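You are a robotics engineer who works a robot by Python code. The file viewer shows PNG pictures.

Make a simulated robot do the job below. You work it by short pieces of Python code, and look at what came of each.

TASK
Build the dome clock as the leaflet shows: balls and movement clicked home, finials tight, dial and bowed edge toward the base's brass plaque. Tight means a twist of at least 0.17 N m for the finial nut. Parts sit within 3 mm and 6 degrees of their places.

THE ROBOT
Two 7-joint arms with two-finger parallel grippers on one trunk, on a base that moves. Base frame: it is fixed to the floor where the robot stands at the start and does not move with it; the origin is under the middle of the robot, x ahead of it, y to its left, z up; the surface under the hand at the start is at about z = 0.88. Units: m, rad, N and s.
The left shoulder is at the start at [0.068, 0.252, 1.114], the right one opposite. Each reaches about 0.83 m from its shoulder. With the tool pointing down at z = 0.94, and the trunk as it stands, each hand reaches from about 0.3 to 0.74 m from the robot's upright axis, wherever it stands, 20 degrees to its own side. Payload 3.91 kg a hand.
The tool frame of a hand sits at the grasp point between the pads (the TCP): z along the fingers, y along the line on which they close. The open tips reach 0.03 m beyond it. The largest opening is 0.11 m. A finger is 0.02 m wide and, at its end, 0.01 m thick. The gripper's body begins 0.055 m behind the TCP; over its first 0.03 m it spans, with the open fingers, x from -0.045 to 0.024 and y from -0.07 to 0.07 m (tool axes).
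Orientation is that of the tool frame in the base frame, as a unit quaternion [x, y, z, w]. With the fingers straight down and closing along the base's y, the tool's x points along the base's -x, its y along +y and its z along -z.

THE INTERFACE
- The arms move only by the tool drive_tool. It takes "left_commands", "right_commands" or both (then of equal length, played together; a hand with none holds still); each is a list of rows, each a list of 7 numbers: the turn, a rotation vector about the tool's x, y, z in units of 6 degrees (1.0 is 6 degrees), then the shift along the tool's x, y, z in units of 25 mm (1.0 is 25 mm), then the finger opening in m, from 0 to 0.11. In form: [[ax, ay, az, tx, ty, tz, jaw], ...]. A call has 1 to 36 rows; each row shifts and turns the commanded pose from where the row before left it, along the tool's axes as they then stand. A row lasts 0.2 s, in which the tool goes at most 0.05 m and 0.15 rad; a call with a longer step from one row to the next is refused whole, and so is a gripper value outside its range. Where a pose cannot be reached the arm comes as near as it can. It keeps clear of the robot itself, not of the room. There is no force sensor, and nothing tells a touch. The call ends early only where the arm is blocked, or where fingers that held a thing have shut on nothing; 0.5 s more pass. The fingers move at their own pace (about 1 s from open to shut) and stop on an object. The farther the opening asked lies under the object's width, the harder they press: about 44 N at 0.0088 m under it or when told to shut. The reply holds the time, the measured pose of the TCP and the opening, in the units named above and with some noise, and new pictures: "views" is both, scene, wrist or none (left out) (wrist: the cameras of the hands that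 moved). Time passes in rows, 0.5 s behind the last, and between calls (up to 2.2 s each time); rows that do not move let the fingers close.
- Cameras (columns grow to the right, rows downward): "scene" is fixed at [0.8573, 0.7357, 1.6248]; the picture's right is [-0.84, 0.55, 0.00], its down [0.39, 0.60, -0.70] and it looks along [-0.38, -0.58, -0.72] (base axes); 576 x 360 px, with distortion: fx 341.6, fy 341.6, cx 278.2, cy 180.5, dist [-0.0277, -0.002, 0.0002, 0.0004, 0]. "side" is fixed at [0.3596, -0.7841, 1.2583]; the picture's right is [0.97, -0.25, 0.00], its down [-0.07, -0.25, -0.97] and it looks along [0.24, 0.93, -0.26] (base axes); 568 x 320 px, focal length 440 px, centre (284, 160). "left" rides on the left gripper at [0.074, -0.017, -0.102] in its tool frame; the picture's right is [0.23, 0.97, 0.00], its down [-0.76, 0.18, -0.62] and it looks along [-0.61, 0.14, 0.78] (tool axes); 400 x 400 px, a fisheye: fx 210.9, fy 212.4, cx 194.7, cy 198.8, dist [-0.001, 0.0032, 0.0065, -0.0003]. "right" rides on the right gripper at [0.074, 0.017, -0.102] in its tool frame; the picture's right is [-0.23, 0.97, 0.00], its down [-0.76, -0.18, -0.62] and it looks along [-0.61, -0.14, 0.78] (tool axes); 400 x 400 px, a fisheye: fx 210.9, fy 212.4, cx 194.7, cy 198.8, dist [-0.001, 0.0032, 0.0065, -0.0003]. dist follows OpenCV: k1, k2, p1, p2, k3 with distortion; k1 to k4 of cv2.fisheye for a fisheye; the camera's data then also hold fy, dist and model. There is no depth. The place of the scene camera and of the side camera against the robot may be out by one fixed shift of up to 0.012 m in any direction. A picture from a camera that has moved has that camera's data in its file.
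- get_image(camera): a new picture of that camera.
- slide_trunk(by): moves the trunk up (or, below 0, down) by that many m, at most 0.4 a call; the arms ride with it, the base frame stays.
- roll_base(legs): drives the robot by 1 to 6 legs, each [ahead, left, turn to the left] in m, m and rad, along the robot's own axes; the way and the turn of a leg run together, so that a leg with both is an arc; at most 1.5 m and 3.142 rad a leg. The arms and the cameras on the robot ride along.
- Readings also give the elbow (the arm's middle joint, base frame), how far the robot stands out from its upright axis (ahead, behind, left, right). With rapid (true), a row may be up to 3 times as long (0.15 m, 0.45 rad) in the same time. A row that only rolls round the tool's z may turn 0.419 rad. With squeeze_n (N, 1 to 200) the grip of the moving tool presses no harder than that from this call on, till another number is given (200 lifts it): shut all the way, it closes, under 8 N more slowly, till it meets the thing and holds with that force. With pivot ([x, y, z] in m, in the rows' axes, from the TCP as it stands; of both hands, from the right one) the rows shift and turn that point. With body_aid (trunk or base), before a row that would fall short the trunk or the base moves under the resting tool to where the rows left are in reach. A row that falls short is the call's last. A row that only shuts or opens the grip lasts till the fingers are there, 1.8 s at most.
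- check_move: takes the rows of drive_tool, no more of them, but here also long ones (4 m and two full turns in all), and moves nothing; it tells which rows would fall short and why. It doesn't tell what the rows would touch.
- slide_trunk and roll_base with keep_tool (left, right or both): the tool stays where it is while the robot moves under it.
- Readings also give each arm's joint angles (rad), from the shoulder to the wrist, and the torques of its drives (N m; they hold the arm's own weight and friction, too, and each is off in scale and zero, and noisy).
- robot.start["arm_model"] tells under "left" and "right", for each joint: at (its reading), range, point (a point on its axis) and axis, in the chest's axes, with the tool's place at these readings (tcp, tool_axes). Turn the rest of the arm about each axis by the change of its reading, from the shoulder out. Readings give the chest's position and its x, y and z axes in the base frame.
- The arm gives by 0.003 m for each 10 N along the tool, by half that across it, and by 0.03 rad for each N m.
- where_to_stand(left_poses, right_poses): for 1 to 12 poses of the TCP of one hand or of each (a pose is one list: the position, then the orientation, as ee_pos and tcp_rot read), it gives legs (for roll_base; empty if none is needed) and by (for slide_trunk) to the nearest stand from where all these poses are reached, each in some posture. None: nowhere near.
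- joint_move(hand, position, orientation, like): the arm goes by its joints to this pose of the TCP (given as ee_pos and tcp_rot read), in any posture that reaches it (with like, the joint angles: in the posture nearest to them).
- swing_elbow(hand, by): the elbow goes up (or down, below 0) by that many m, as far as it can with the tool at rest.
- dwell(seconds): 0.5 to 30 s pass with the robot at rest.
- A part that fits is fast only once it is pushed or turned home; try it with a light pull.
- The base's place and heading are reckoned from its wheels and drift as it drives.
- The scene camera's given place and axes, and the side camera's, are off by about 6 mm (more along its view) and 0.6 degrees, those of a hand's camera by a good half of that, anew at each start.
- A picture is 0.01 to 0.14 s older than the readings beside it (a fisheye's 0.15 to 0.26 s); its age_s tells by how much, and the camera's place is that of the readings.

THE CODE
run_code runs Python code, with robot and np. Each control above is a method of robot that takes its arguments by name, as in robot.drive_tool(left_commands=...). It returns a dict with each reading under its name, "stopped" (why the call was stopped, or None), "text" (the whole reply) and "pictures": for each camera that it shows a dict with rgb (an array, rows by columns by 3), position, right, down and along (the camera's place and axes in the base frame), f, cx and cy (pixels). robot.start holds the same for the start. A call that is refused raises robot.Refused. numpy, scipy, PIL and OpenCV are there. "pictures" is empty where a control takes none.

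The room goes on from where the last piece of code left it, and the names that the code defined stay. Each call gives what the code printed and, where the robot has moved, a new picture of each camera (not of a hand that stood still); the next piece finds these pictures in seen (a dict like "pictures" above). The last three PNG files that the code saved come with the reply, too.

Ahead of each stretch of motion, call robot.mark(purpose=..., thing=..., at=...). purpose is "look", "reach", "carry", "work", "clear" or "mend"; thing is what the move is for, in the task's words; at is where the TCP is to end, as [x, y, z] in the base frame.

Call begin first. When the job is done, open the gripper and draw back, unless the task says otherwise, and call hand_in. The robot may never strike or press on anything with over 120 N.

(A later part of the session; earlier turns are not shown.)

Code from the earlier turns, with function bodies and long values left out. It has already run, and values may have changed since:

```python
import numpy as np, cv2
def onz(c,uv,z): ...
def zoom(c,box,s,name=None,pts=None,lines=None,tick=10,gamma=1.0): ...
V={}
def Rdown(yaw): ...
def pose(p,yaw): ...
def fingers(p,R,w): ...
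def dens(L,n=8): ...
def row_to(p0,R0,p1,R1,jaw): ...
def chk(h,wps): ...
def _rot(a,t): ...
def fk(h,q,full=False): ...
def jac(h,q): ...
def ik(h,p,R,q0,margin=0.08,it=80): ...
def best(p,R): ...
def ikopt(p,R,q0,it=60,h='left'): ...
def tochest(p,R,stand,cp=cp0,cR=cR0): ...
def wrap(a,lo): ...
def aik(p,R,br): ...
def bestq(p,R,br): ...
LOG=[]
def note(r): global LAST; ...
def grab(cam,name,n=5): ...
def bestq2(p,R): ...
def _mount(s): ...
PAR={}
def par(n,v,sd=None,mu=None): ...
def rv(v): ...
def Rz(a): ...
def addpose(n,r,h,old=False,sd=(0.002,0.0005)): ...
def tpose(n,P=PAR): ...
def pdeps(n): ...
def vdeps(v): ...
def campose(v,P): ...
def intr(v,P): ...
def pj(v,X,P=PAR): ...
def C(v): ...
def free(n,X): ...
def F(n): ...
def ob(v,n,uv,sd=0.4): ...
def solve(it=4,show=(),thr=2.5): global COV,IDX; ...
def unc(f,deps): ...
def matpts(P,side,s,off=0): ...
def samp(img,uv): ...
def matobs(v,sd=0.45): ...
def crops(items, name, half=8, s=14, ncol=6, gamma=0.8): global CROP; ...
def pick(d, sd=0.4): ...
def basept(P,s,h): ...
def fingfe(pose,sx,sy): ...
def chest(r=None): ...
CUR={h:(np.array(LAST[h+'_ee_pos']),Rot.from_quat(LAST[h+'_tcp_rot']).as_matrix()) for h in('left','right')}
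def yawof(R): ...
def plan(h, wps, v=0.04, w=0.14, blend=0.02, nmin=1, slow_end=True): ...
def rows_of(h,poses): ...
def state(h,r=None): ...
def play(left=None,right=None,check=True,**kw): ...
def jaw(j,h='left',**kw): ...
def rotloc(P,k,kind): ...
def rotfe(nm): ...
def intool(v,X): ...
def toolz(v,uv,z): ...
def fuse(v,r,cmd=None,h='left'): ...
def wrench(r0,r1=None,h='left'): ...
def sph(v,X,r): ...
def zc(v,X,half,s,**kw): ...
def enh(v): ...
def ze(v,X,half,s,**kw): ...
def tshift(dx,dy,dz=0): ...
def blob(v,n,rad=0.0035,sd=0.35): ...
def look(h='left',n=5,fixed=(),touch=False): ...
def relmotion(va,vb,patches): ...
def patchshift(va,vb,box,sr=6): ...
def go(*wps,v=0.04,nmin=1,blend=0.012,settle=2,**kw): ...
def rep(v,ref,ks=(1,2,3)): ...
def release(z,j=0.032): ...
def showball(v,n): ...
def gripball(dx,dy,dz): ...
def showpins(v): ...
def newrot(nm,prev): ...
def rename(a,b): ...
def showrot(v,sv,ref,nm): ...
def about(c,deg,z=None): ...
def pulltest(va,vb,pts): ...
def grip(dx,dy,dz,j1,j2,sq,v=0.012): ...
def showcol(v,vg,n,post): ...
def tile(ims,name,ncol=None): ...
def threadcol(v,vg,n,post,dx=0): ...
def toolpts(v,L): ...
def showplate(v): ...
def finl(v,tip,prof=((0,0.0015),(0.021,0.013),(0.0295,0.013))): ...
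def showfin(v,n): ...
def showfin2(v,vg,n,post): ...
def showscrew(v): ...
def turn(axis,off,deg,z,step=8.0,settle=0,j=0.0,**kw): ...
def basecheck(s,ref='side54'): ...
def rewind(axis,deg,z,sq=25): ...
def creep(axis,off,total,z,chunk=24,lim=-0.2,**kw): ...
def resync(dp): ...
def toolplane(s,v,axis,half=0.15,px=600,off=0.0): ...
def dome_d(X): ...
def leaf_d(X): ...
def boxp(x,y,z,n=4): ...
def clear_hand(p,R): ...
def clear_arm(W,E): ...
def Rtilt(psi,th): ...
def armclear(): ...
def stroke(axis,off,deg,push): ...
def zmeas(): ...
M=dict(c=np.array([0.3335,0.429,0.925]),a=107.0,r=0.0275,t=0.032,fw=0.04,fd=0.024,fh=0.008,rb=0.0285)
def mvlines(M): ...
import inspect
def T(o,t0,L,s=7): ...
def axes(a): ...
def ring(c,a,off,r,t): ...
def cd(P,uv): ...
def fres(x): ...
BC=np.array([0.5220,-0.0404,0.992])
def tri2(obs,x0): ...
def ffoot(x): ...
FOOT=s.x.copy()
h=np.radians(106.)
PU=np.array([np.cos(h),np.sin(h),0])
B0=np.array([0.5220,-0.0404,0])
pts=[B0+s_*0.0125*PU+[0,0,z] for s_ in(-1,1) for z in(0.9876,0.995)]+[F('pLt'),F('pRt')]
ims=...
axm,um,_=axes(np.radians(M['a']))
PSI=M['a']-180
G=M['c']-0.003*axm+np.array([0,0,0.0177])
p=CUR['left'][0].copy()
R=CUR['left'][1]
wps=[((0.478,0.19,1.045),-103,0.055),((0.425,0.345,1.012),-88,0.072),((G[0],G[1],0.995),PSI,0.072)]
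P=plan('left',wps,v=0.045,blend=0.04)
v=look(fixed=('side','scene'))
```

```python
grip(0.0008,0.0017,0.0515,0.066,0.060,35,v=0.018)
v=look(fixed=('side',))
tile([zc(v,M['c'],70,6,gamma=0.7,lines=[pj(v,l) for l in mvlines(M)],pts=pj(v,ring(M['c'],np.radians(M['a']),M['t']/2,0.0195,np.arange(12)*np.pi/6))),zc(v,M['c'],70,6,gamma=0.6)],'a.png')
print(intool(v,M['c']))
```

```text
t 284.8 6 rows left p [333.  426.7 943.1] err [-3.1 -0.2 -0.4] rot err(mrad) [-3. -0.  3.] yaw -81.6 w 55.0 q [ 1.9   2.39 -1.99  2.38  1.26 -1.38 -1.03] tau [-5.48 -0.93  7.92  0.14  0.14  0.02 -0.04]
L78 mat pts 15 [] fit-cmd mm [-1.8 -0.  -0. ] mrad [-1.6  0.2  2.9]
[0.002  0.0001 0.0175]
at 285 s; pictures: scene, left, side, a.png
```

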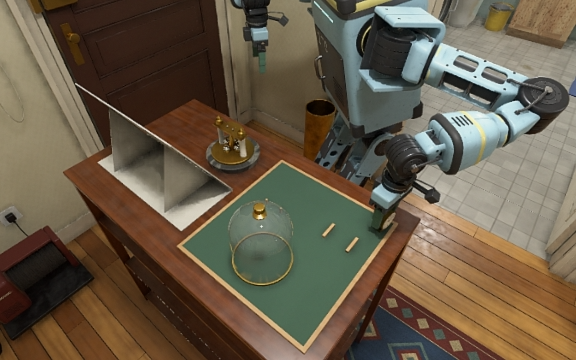

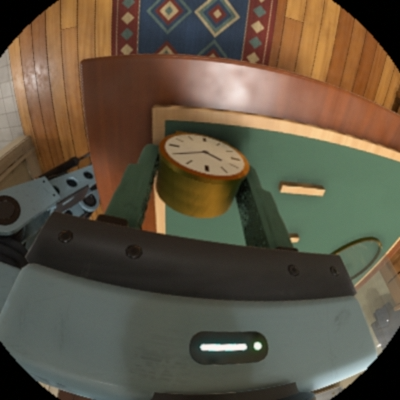

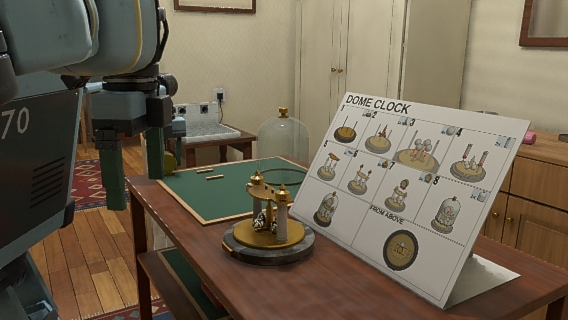

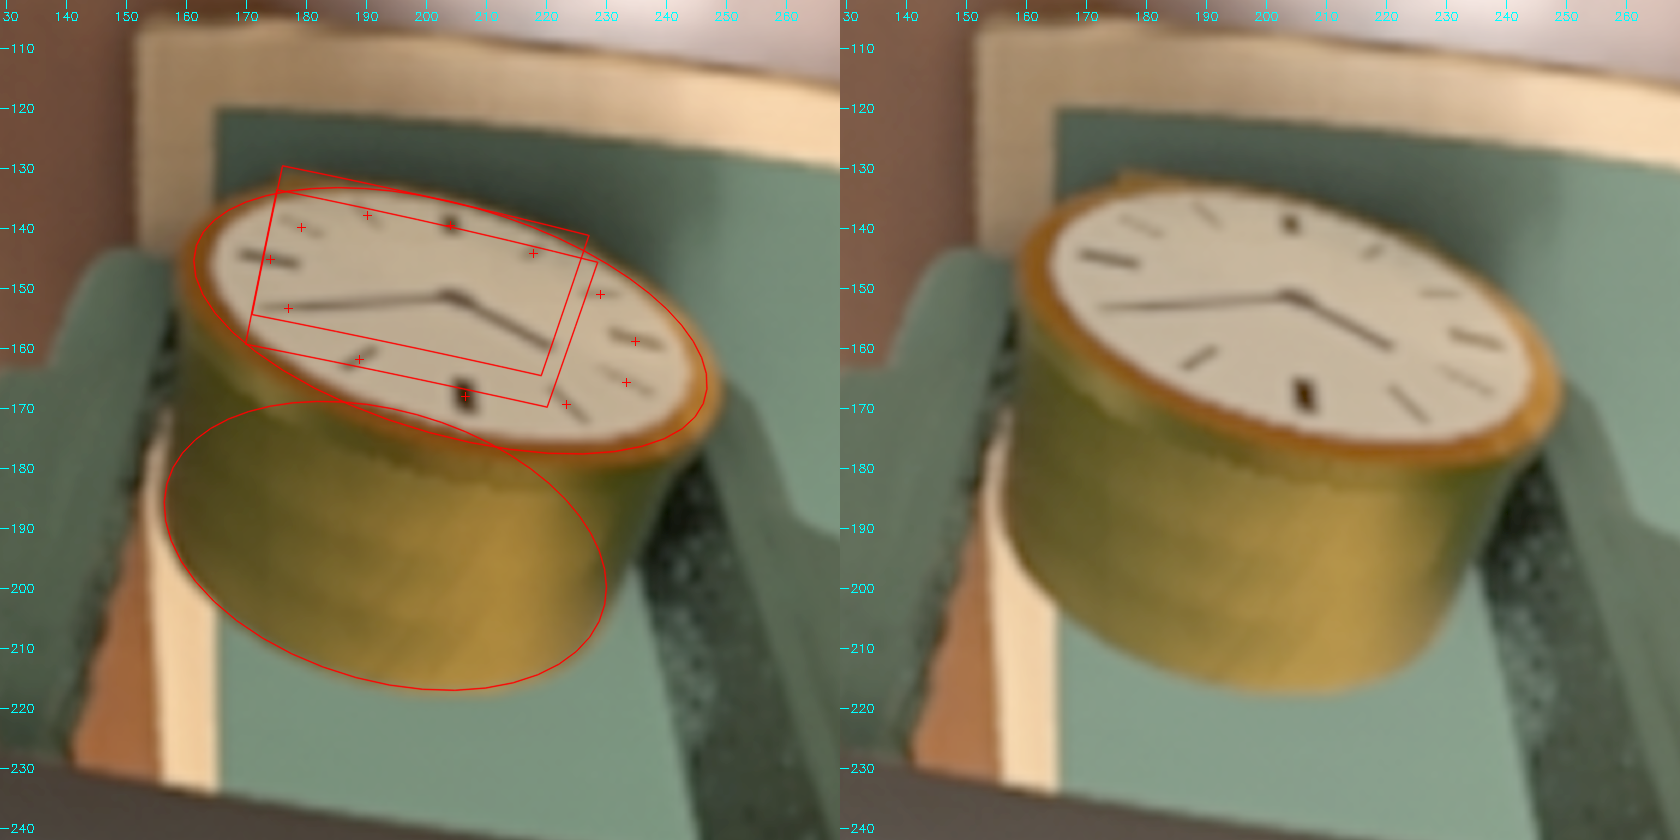

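```python
print(LAST['left_gripper_width'],PAR['fing'],PAR['fing2'])
a=np.radians(M['a'])
w=LAST['left_gripper_width']
L=[pj(v,ring(M['c'],a,o,r,np.linspace(-2,2,60))) for o,r in((0.0143,0.028),(0.010,0.028),(0.008,0.026))]
for sg in(-1,1): L.append(pj(v,toolpts(v,dens([[0.01,sg*w/2,-0.03],[0.01,sg*w/2,0.0285],[-0.01,sg*w/2,0.0285],[-0.01,sg*w/2,-0.03]]))))
tile([zoom(V[v],(130,125,275,235),12,lines=L,gamma=0.6)],'a.png')
tile([zoom(V[v],(130,125,275,235),12,gamma=0.5)],'b.png')
ims=[]
for vv in('L21','L20','L50'):
    ims.append(zc(vv,M['c']+0.01*axm,40,7,gamma=0.7,lines=[pj(vv,ring(M['c'],a,o,r,np.linspace(-2.6,2,60))) for o,r in((0.0143,0.028),(0.010,0.028))]))
tile(ims,'c.png')
```

```text
0.055 [0.028  0.0097 0.0008] [0.0155]
at 285 s; pictures: a.png, b.png, c.png
```

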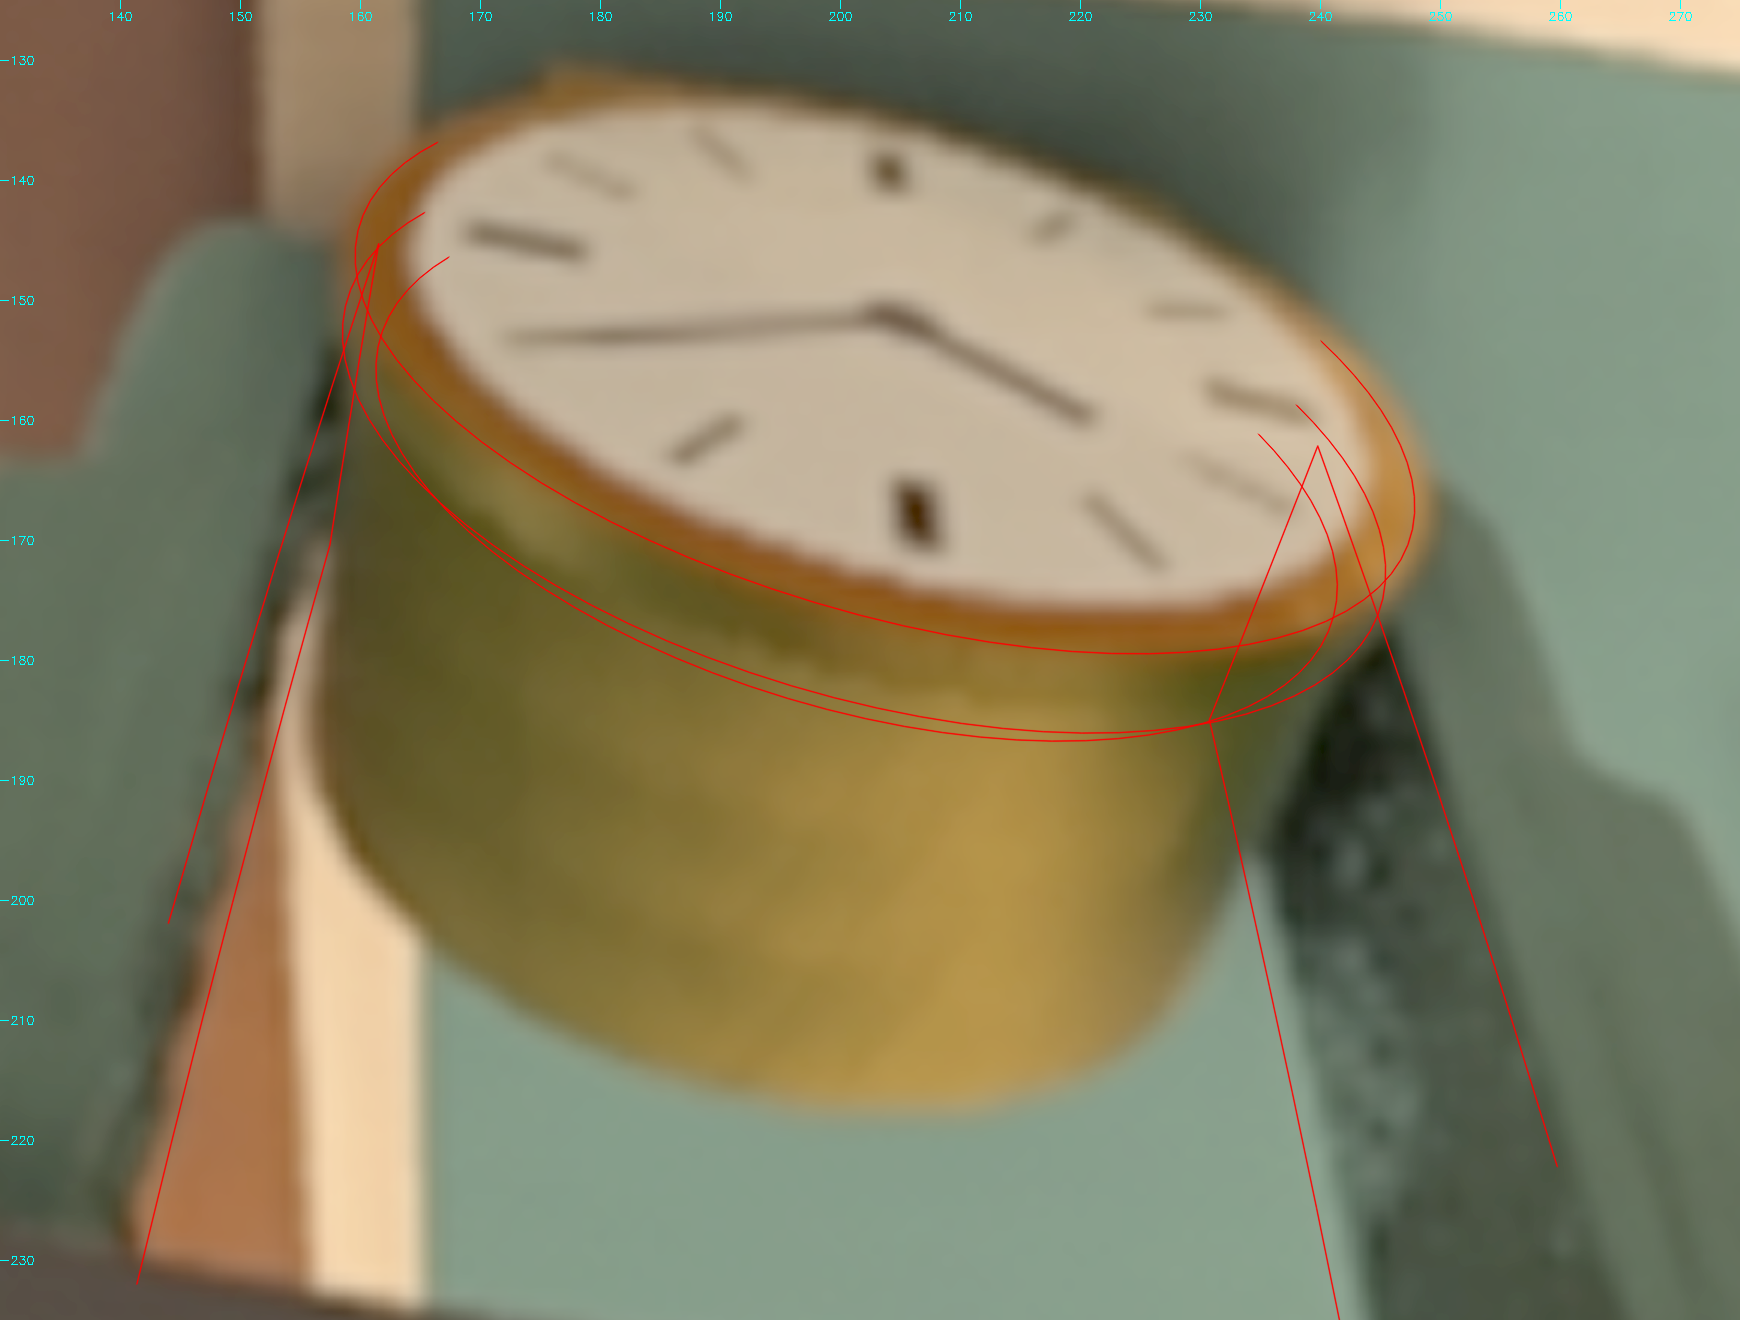

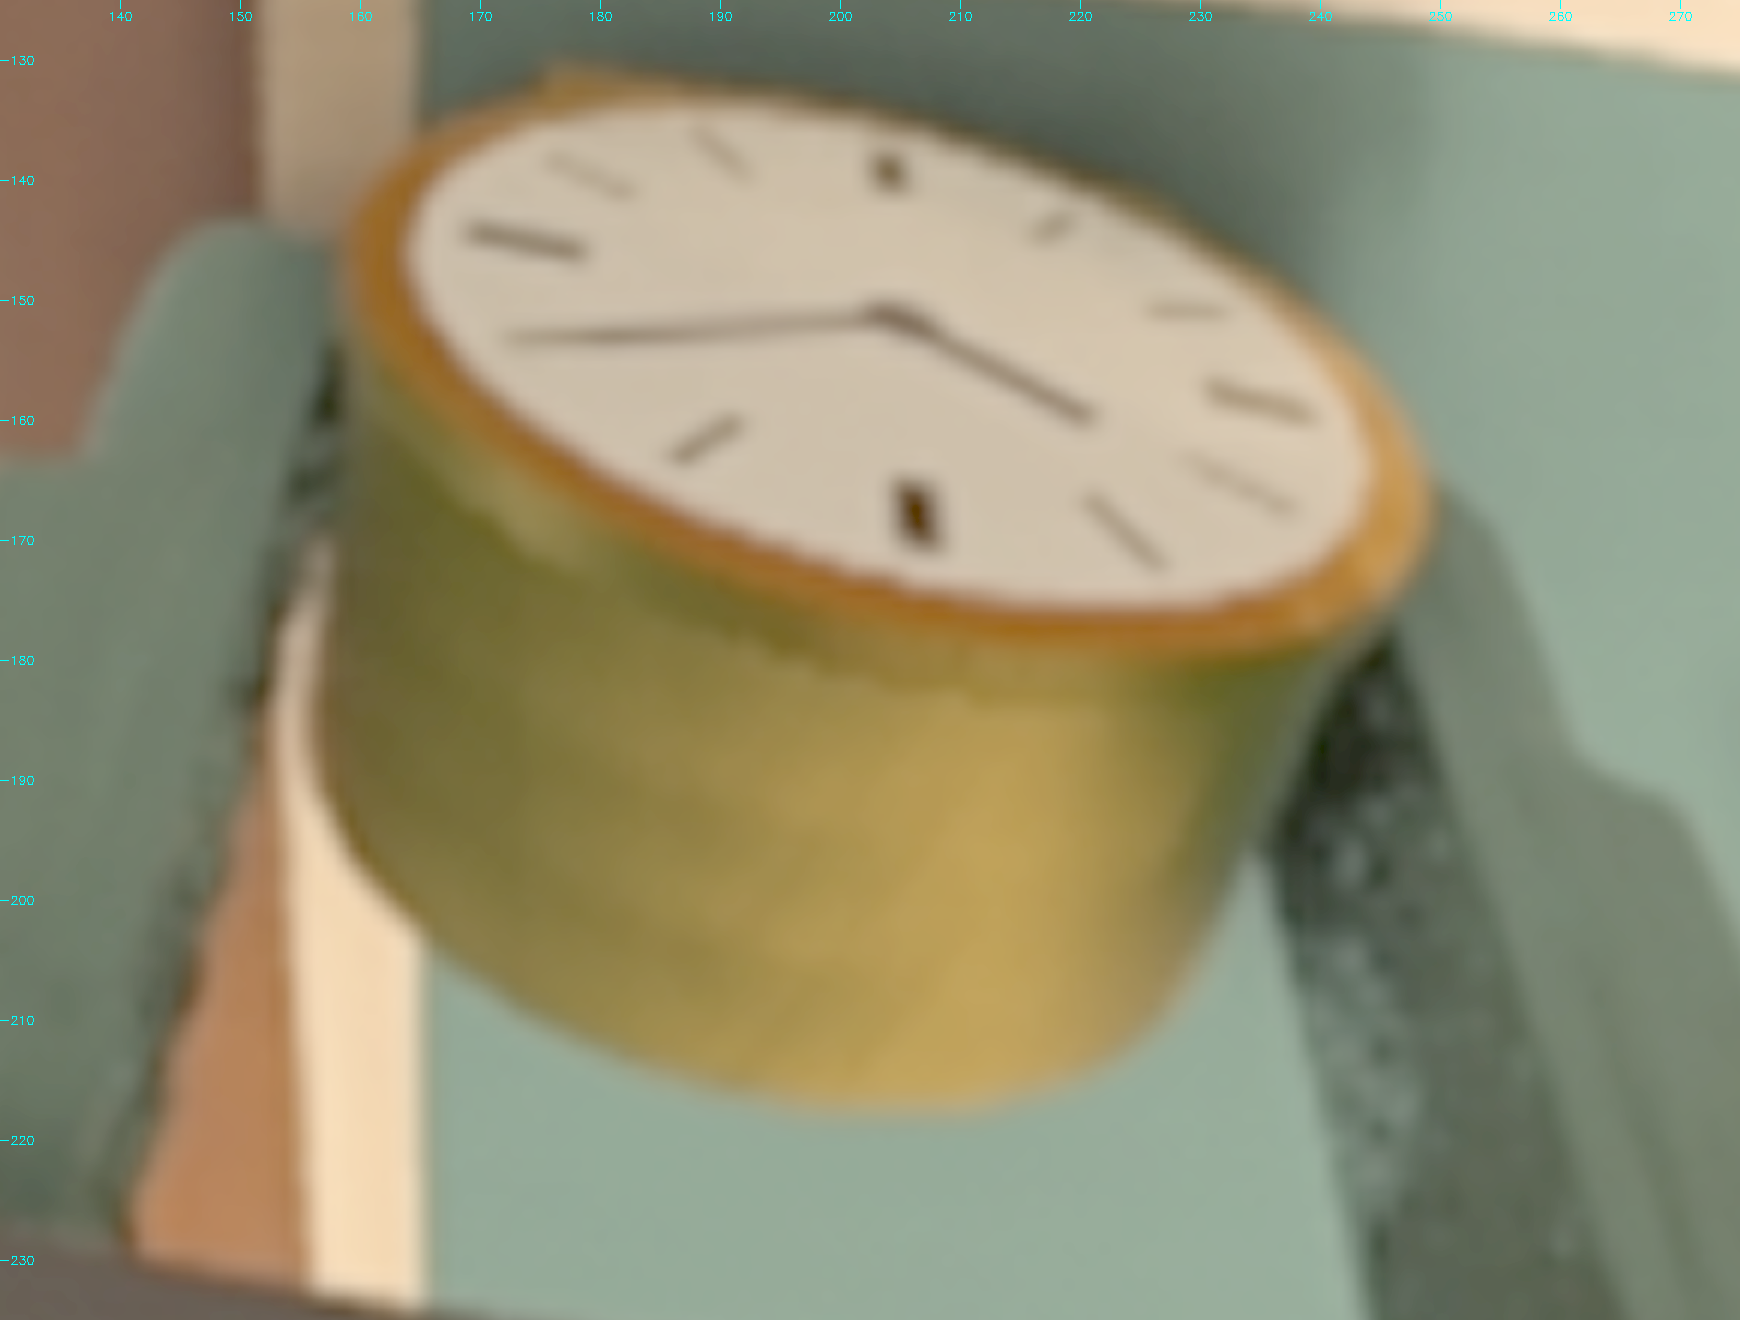

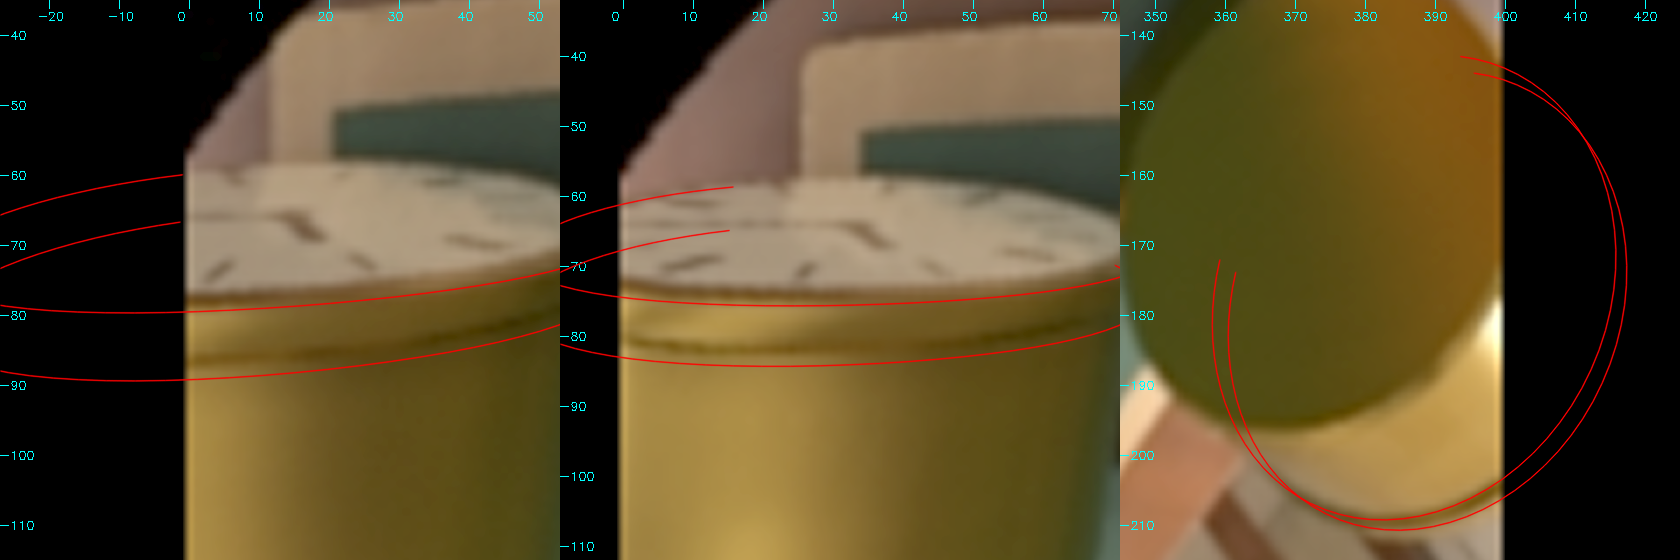

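```python
r=robot.get_image(camera='left'); print(r['text'][:330])
print(type(LOG),len(LOG),type(LOG[0]))
try:
    print([(round(l['t'],0),round(l['left_gripper_width']*1000,1)) for l in LOG])
except Exception as e: print(e,LOG[-1])
ims=[]
for vv in('L77','L78','L26'):
    ims.append(zc(vv,M['c'],52,6,gamma=0.7,lines=[pj(vv,ring(M['c'],a,o,r_,np.linspace(-3.14,3.14,60))) for o,r_ in((-0.0135,0.027),(0.0,0.027),(0.0143,0.029))]))
tile(ims,'c.png')
```

```text
taken
<class 'list'> 155 <class 'dict'>
[(2.0, 110.2), (4.0, 110.2), (8.0, 110.2), (10.0, 44.7), (12.0, 31.4), (13.0, 13.2), (16.0, 13.2), (17.0, 13.2), (18.0, 13.2), (19.0, 13.2), (19.0, 30.6), (22.0, 40.2), (23.0, 33.4), (25.0, 20.6), (27.0, 20.5), (28.0, 20.5), (29.0, 20.5), (30.0, 20.5), (31.0, 20.5), (32.0, 20.5), (34.0, 31.5), (38.0, 34.5), (39.0, 20.3), (43.0, 20.3), (45.0, 20.3), (46.0, 20.3), (47.0, 20.3), (49.0, 32.1), (53.0, 35.2), (55.0, 20.8), (59.0, 20.8), (60.0, 20.8), (62.0, 20.8), (63.0, 20.8), (64.0, 20.8), (65.0, 20.8), (66.0, 20.8), (68.0, 31.8), (73.0, 34.8), (74.0, 20.1), (80.0, 20.1), (81.0, 20.1), (82.0, 20.1), (83.0, 20.1), (85.0, 20.1), (86.0, 20.1), (87.0, 32.1), (90.0, 34.9), (92.0, 18.2), (94.0, 18.2), (96.0, 18.2), (98.0, 18.2), (98.0, 32.2), (101.0, 35.2), (103.0, 18.5), (106.0, 18.2), (107.0, 18.2), (109.0, 18.2), (110.0, 32.0), (113.0, 68.4), (115.0, 51.3), (118.0, 51.2), (120.0, 51.2), (121.0, 51.2), (122.0, 64.1), (126.0, 45.2), (128.0, 23.9), (133.0, 23.9), (135.0, 23.9), (137.0, 23.9), (140.0, 23.6), (142.0, 23.6), (145.0, 23.6), (145.0, 33.7), (149.0, 24.1), (155.0, 23.9), (156.0, 24.0), (157.0, 24.0), (158.0, 24.0), (159.0, 24.0), (160.0, 24.0), (160.0, 24.0), (160.0, 34.3), (165.0, 24.8), (166.0, 24.4), (167.0, 24.4), (168.0, 24.4), (169.0, 24.4), (170.0, 24.4), (171.0, 24.4),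 (172.0, 24.4), (173.0, 24.4), (174.0, 24.4), (175.0, 24.4), (176.0, 24.4), (178.0, 24.5), (178.0, 24.5), (180.0, 34.6), (184.0, 24.3), (186.0, 24.3), (186.0, 24.3), (188.0, 24.3), (188.0, 24.3), (189.0, 24.3), (190.0, 24.3), (191.0, 24.3), (192.0, 24.3), (193.0, 24.3), (194.0, 24.3), (195.0, 24.3), (196.0, 24.2), (197.0, 24.2), (197.0, 34.3), (202.0, 24.1), (203.0, 24.1), (204.0, 24.0), (205.0, 24.0), (206.0, 24.0), (207.0, 24.0), (208.0, 24.0), (209.0, 24.0), (210.0, 23.1), (211.0, 22.9), (212.0, 22.8), (212.0, 22.7), (213.0, 35.7), (218.0, 39.1), (219.0, 39.1), (221.0, 39.1), (223.0, 24.1), (227.0, 24.1), (228.0, 24.1), (229.0, 33.8), (231.0, 24.2), (236.0, 24.2), (236.0, 34.1), (242.0, 24.4), (246.0, 24.4), (248.0, 34.0), (253.0, 23.6), (257.0, 23.5), (258.0, 33.2), (262.0, 23.1), (267.0, 23.0), (268.0, 33.7), (273.0, 23.0), (275.0, 22.6), (276.0, 22.5), (276.0, 22.5), (277.0, 22.5), (278.0, 22.6), (278.0, 22.4), (280.0, 36.5), (283.0, 72.0), (285.0, 55.0)]
at 285 s; pictures: c.png
```

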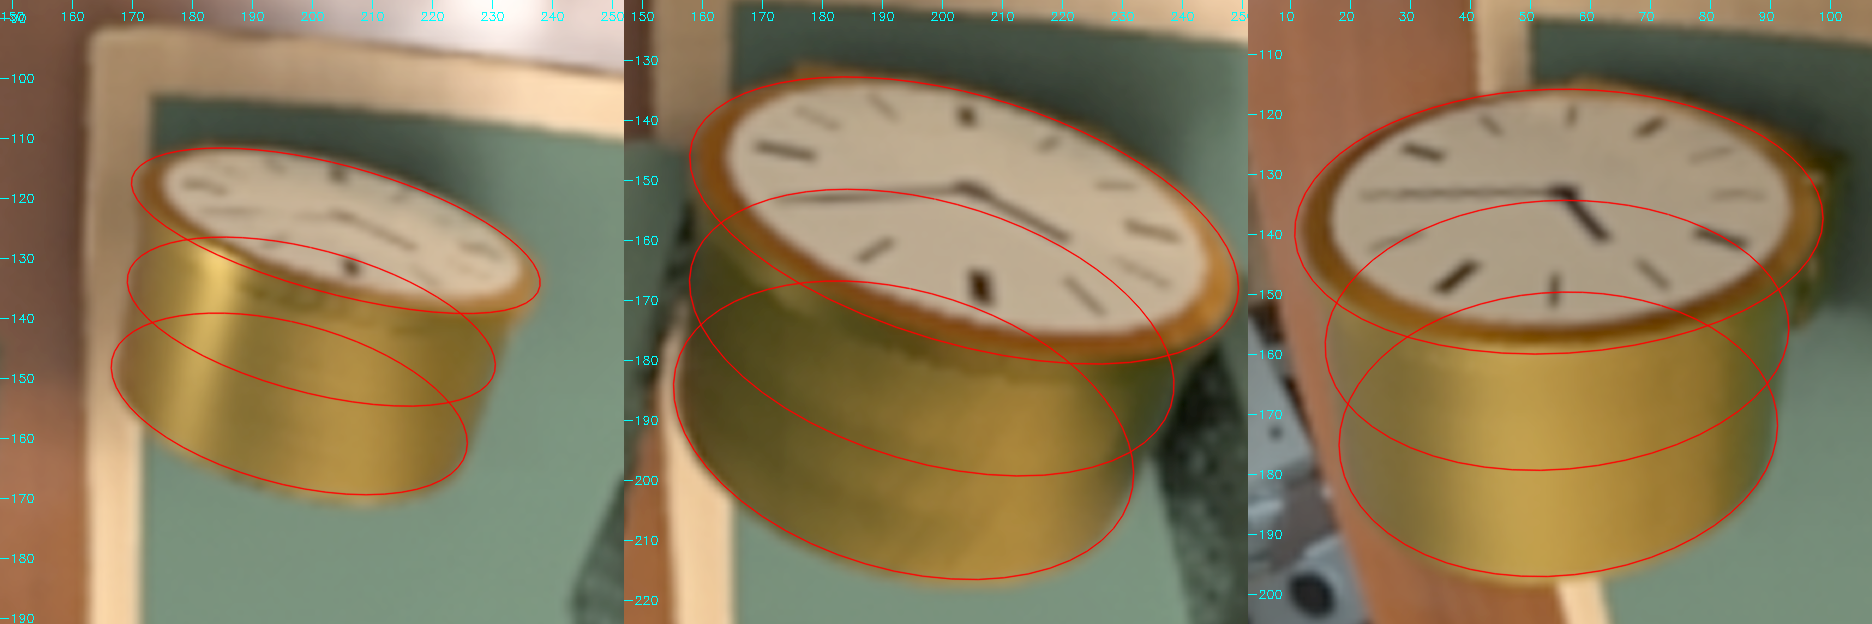

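```python
r=robot.dwell(seconds=0.5); print(r['t'],r['left_gripper_width'],r['left_joint torques'],r['left_ee_pos'])
grab('left','tmp',5)
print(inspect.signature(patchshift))
for box in((135,138,157,168),(250,165,275,200),(165,135,240,175)): print(patchshift('L78','tmp',box))
tile([zoom(V[k],(120,120,290,250),5,gamma=0.55) for k in('L78','tmp')],'a.png')
# finger shape from the open hand
w=0.072;L=[]
for sg in(-1,1): L.append(pj('L77',toolpts('L77',dens([[0.01,sg*w/2,-0.03],[0.01,sg*w/2,0.0285],[-0.01,sg*w/2,0.0285],[-0.01,sg*w/2,-0.03]]))))
tile([zoom(V['L77'],(80,130,310,260),8,lines=L,gamma=0.55)],'b.png')
```

```text
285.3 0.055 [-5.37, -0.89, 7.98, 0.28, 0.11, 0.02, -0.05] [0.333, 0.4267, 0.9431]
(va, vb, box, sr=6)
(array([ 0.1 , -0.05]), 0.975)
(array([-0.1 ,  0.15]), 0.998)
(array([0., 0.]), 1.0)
at 285 s; pictures: scene, side, a.png, b.png
```

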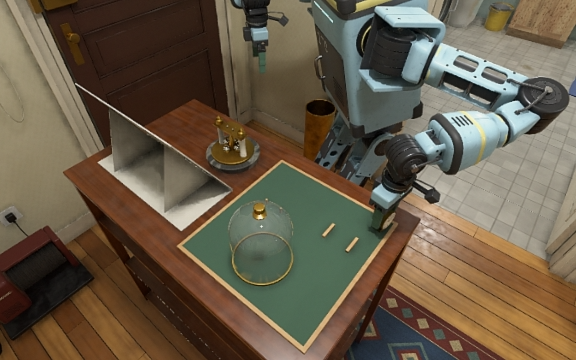

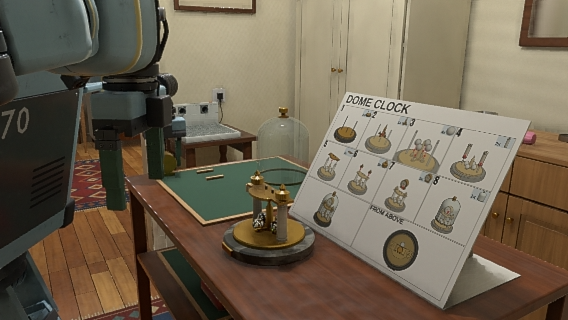

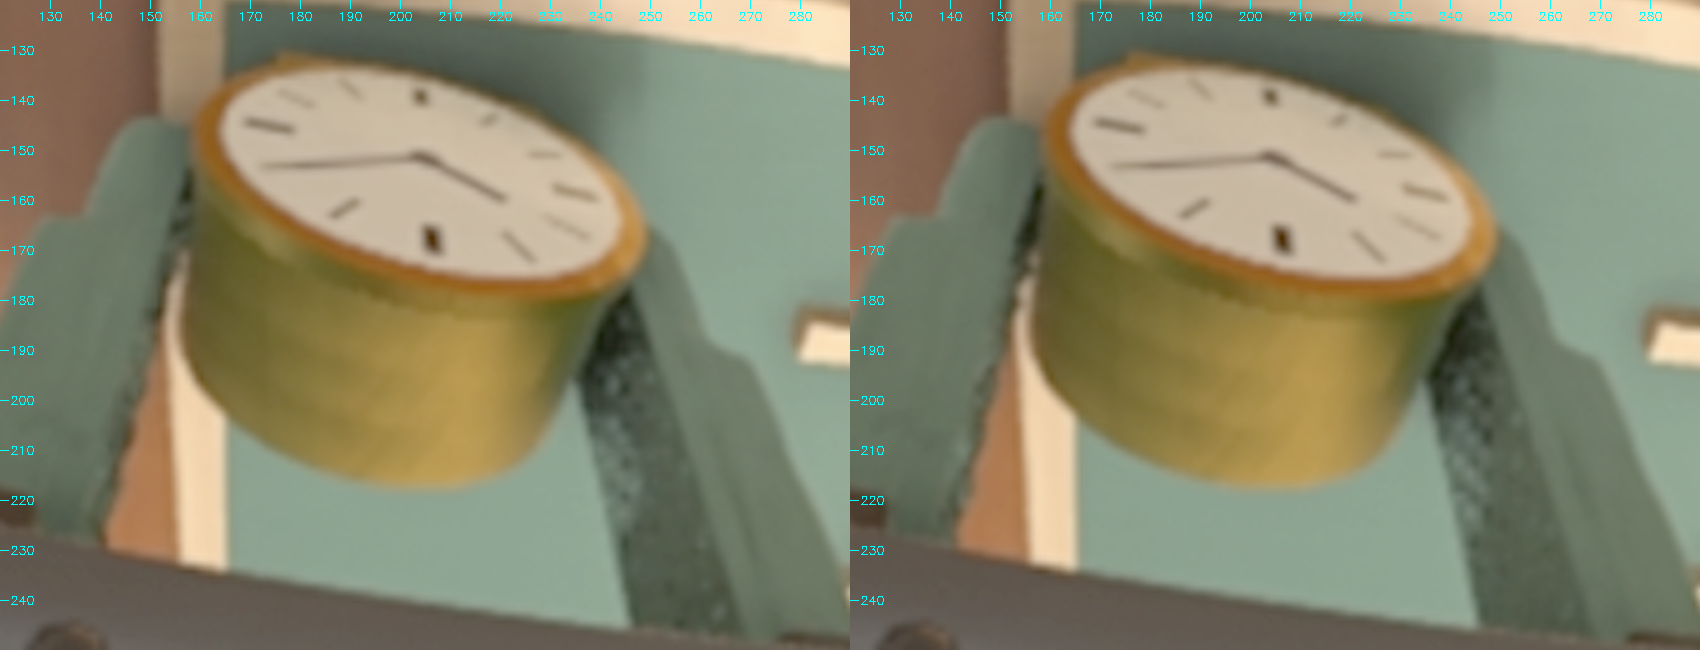

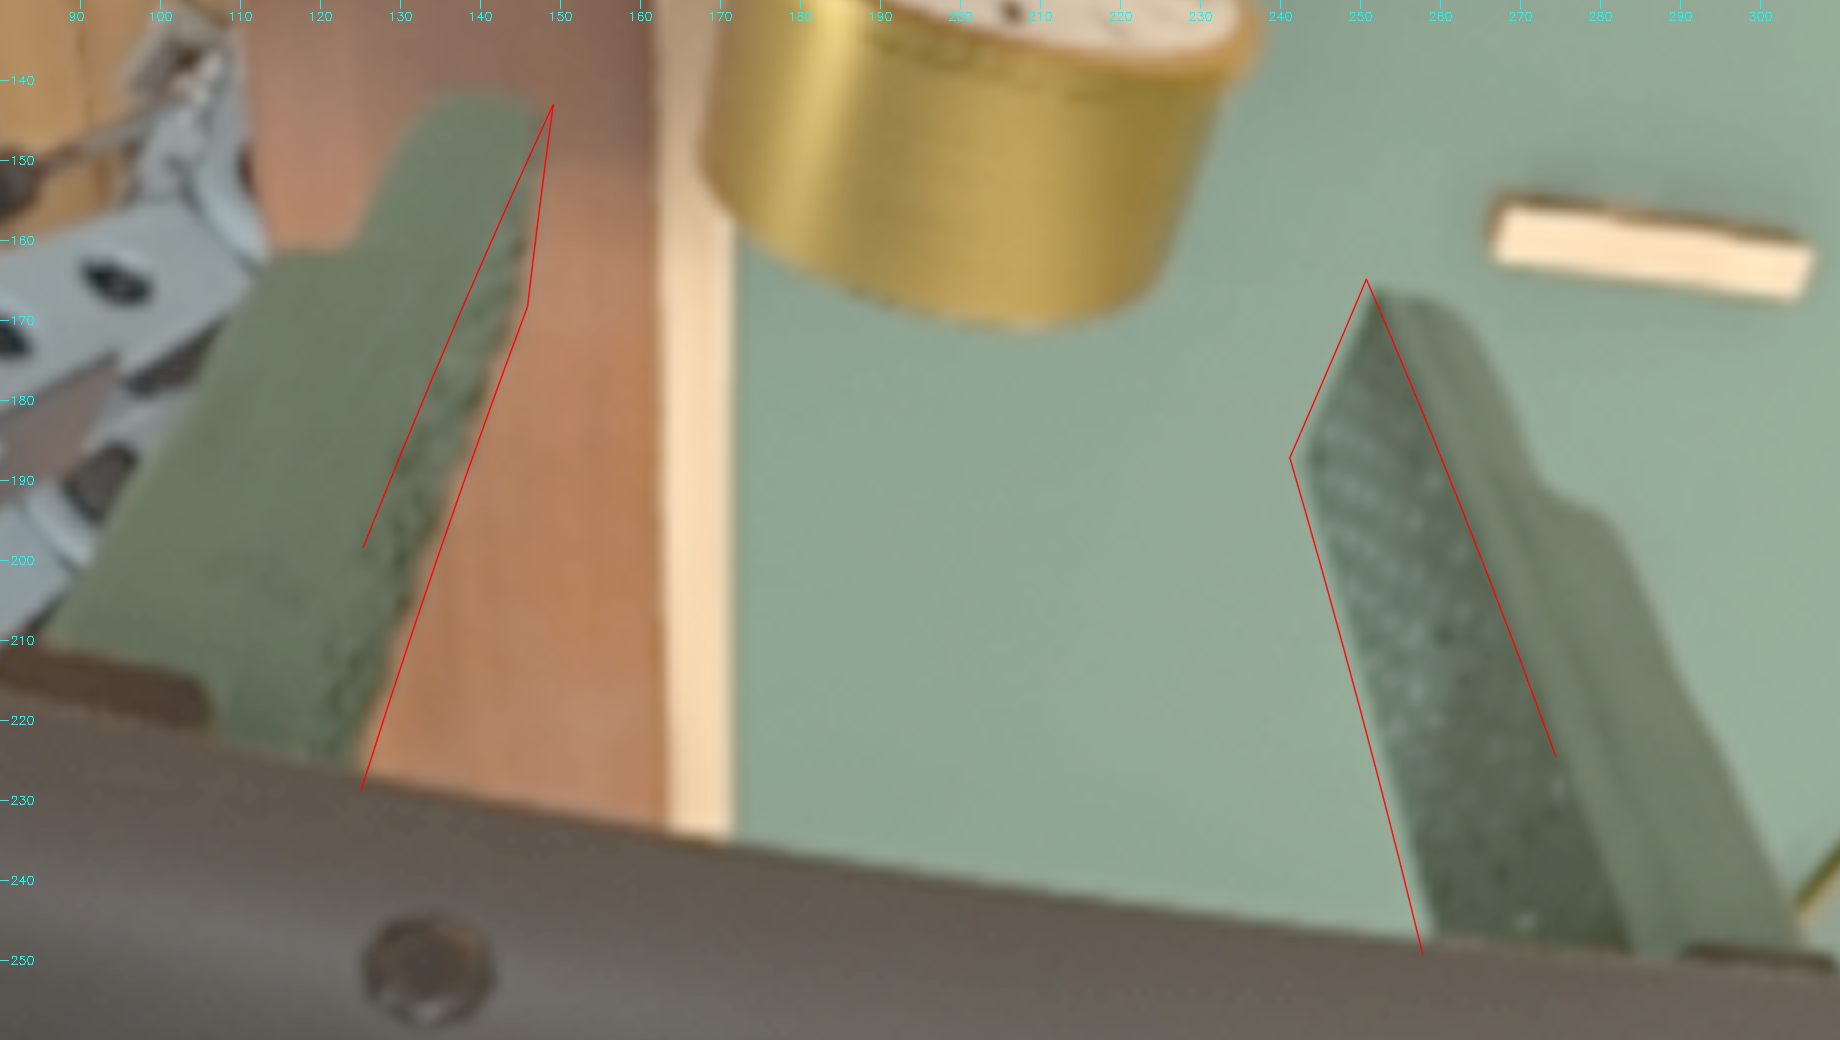

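```python
MC=intool('L78',M['c']); pM,RM=tpose('L78'); MAX=RM.T@axm; print(MC,MAX)
PM=np.array([0.5224,-0.0406,0.9876])
psi=16.0+np.degrees(np.arctan2(MAX[1],MAX[0])); print(psi, np.degrees(np.arctan2(*(Rdown(psi)@MAX)[1::-1]))%360)
tgt=PM+[0,0,0.9259-0.8885]-Rdown(psi)@MC; print(tgt)
robot.mark(purpose='carry',thing='movement',at=[float(x) for x in tgt])
p=CUR['left'][0].copy()
go(((p[0],p[1],0.975),None,0.0),v=0.02,settle=0)
grab('left','tmp',2); sh=patchshift('L78','tmp',(175,138,235,170)); print(sh)
assert np.abs(sh[0]).max()<1.0 and LAST['left_gripper_width']>0.05
wps=[((0.435,0.35,1.035),-52,0.0),((0.492,0.19,1.085),-20,0.0),((tgt[0],tgt[1],1.095),psi,0.0)]
P=plan('left',wps,v=0.042,blend=0.04)
print(min(min(clear_hand(a_,b)) for a_,b,j in P),[a_.round(3) for a_,b,j in P[-5:]])
assert min(min(clear_hand(a_,b)) for a_,b,j in P)>0.025
go(*wps,v=0.042,blend=0.04)
v=look(fixed=('side','scene')); print(patchshift('L78',v,(175,138,235,170)))
pts=[PM*[1,1,0]+s_*0.012*PU+[0,0,z] for s_ in(-1,1) for z in(0.9876,0.9948)]
tile([zoom(V[v],(120,70,290,190),10,pts=pj(v,pts),gamma=0.7)],'a.png')
```

```text
[0.002  0.0001 0.0175] [ 1.      0.0029 -0.0015]
16.164776296584925 196.0
[ 0.5243 -0.0402  1.0425]
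t 286.3 3 rows left p [333.6 426.5 974.1] err [-2.5 -0.4 -0.9] rot err(mrad) [-3. -0.  3.] yaw -81.6 w 55.0 q [ 1.88  2.4  -1.87  2.41  1.35 -1.45 -1.04] tau [-5.68 -0.74  8.43  0.2  -0.02  0.15  0.  ]
(array([ 0.05, -0.1 ]), 0.949)
0.08696471212150966 [array([0.505, 0.098, 1.089]), array([0.511, 0.058, 1.091]), array([0.516, 0.018, 1.092]), array([ 0.522, -0.022,  1.094]), array([ 0.524, -0.04 ,  1.095])]
t 289.8 17 rows left p [ 521.9  -41.4 1096.2] err [-2.4 -1.2  1.2] rot err(mrad) [-5.  3.  3.] yaw 16.3 w 55.0 q [ 2.02  0.61 -1.69  1.84  1.74 -1.53  1.85] tau [15.83  0.23 11.19 -1.93  0.16  0.16 -0.08]
L79 mat pts 22 [] fit-cmd mm [-1.  -0.3  0.5] mrad [-0.6  1.9 -1.4]
(array([-0.55,  0.35]), 0.585)
at 290 s; pictures: scene, left, side, a.png
```

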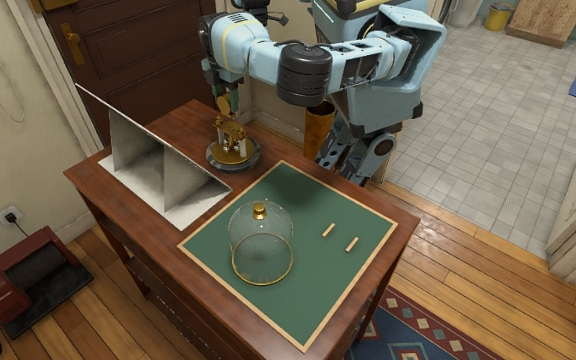

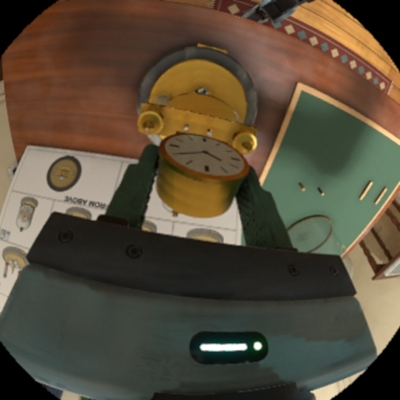

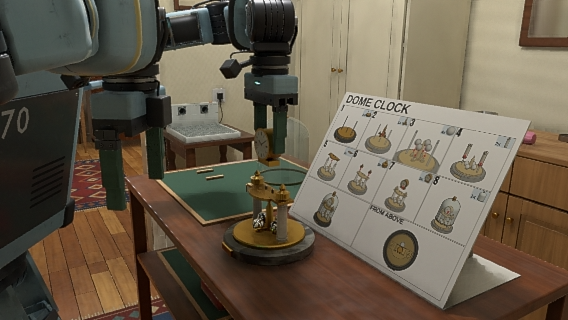

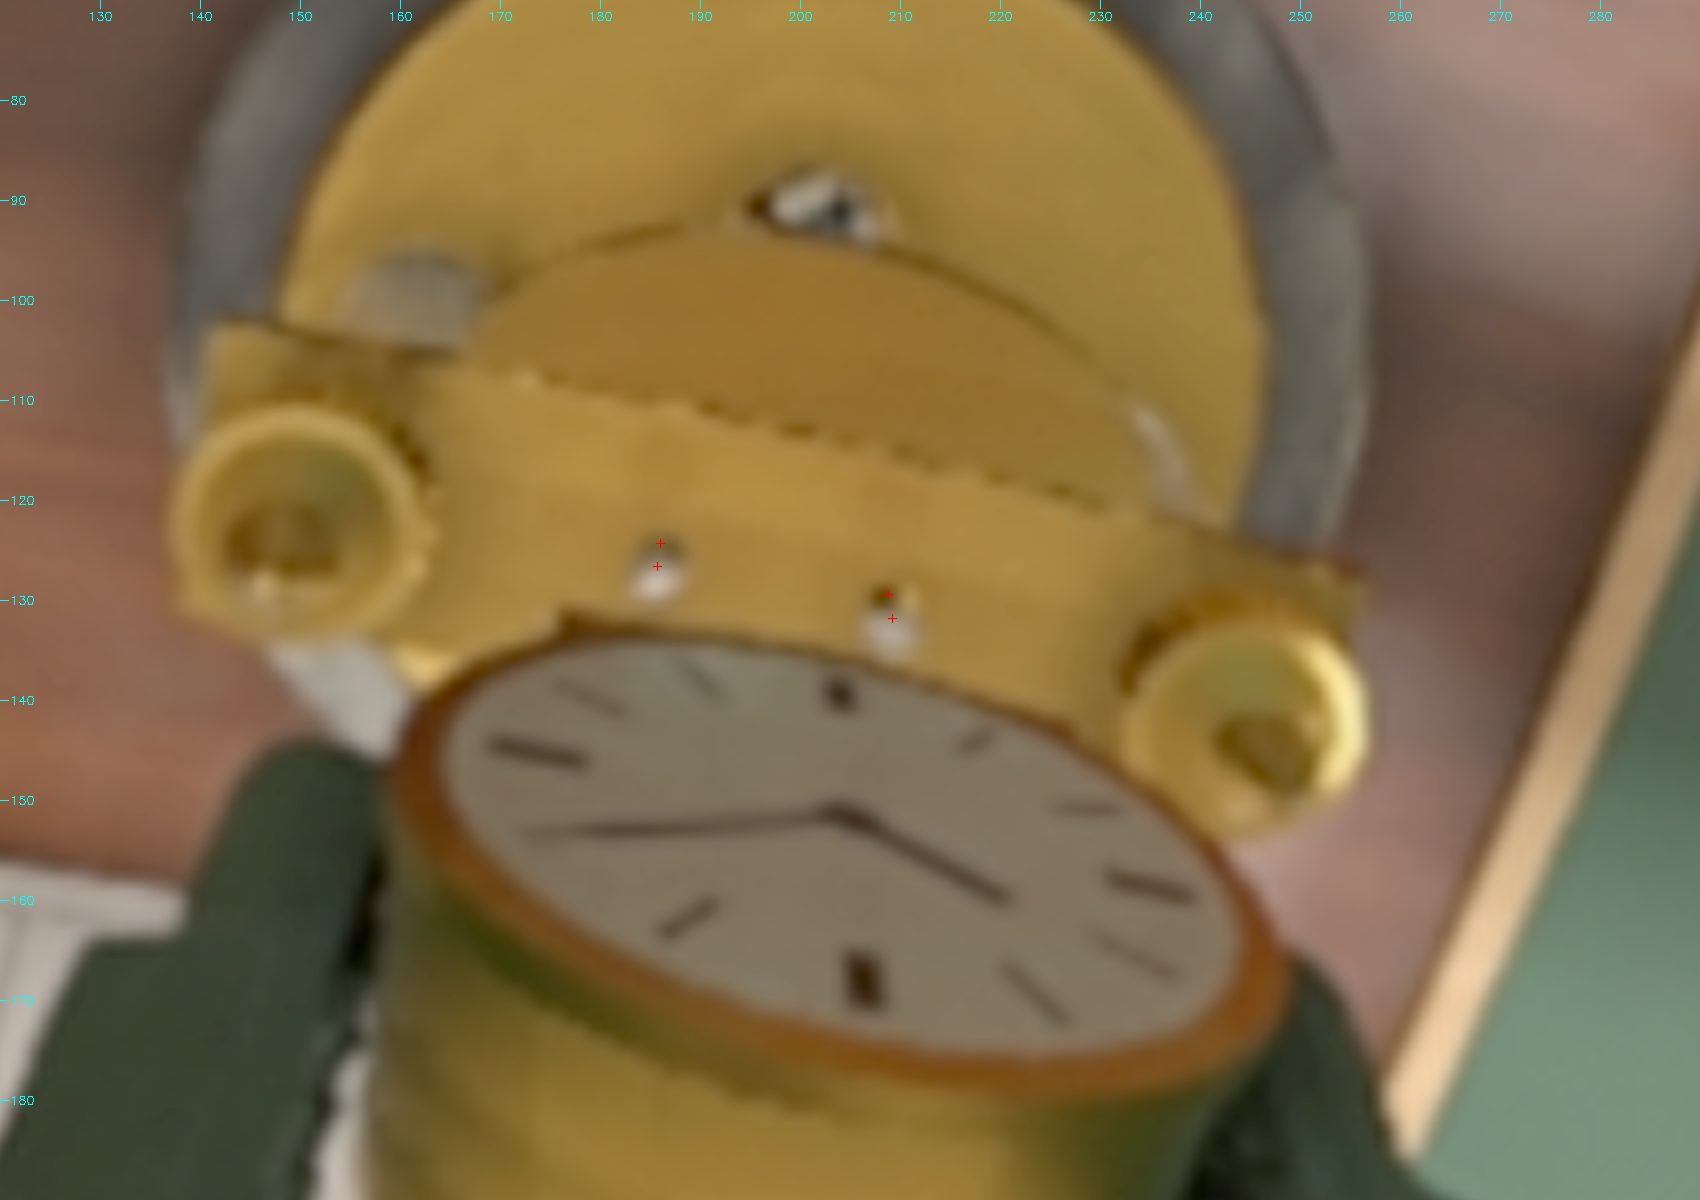

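```python
v='L79'; p,R=tpose(v)
A=onz(C(v),(185.8,128.0),0.9948); B=onz(C(v),(209.0,133.2),0.9948); A=np.ravel(A);B=np.ravel(B)
print(A,B,np.linalg.norm(A-B),np.degrees(np.arctan2(*(B-A)[1::-1])),'mid',(A+B)/2,'in tool',intool(v,(A+B)/2))
FT=intool('L78',FOOT[:3]); print('foot in tool',FT,'world',toolpts(v,[FT]))
c1=toolz(v,(175.9,130.3),FT[2]); c2=toolz(v,(227,141.7),FT[2]); print(c1,c2,(c1+c2)/2)
ML=[intool('L78',l) for l in mvlines(dict(M,r=0.027,rb=0.0285,c=M['c']))]
pts=[PM*[1,1,0]+s_*0.012*PU+[0,0,z] for s_ in(-1,1) for z in(0.9876,0.9948)]
X=PM+[0,0,0.045]
tile([zc('side79',X,40,11,gamma=0.7,lines=[pj('side79',toolpts(v,l)) for l in ML],pts=pj('side79',pts)),zc('side79',X,40,11,gamma=0.7),zc('scene79',X,28,16,gamma=0.7,lines=[pj('scene79',toolpts(v,l)) for l in ML],pts=pj('scene79',pts)),zc('scene79',X,28,16,gamma=0.7)],'a.png',2)
```

```text
[ 0.527  -0.0514  0.9948] [ 0.5205 -0.0285  0.9948] 0.02381249589861514 105.91328701834398 mid [ 0.5237 -0.0399  0.9948] in tool [-0.0008  0.0004  0.1007]
foot in tool [0.0018 0.0002 0.0544] world [[ 0.5214 -0.0407  1.0412]]
[ 0.0125 -0.0203  0.0544] [0.0125 0.0207 0.0544] [0.0125 0.0002 0.0544]
at 290 s; pictures: a.png
```

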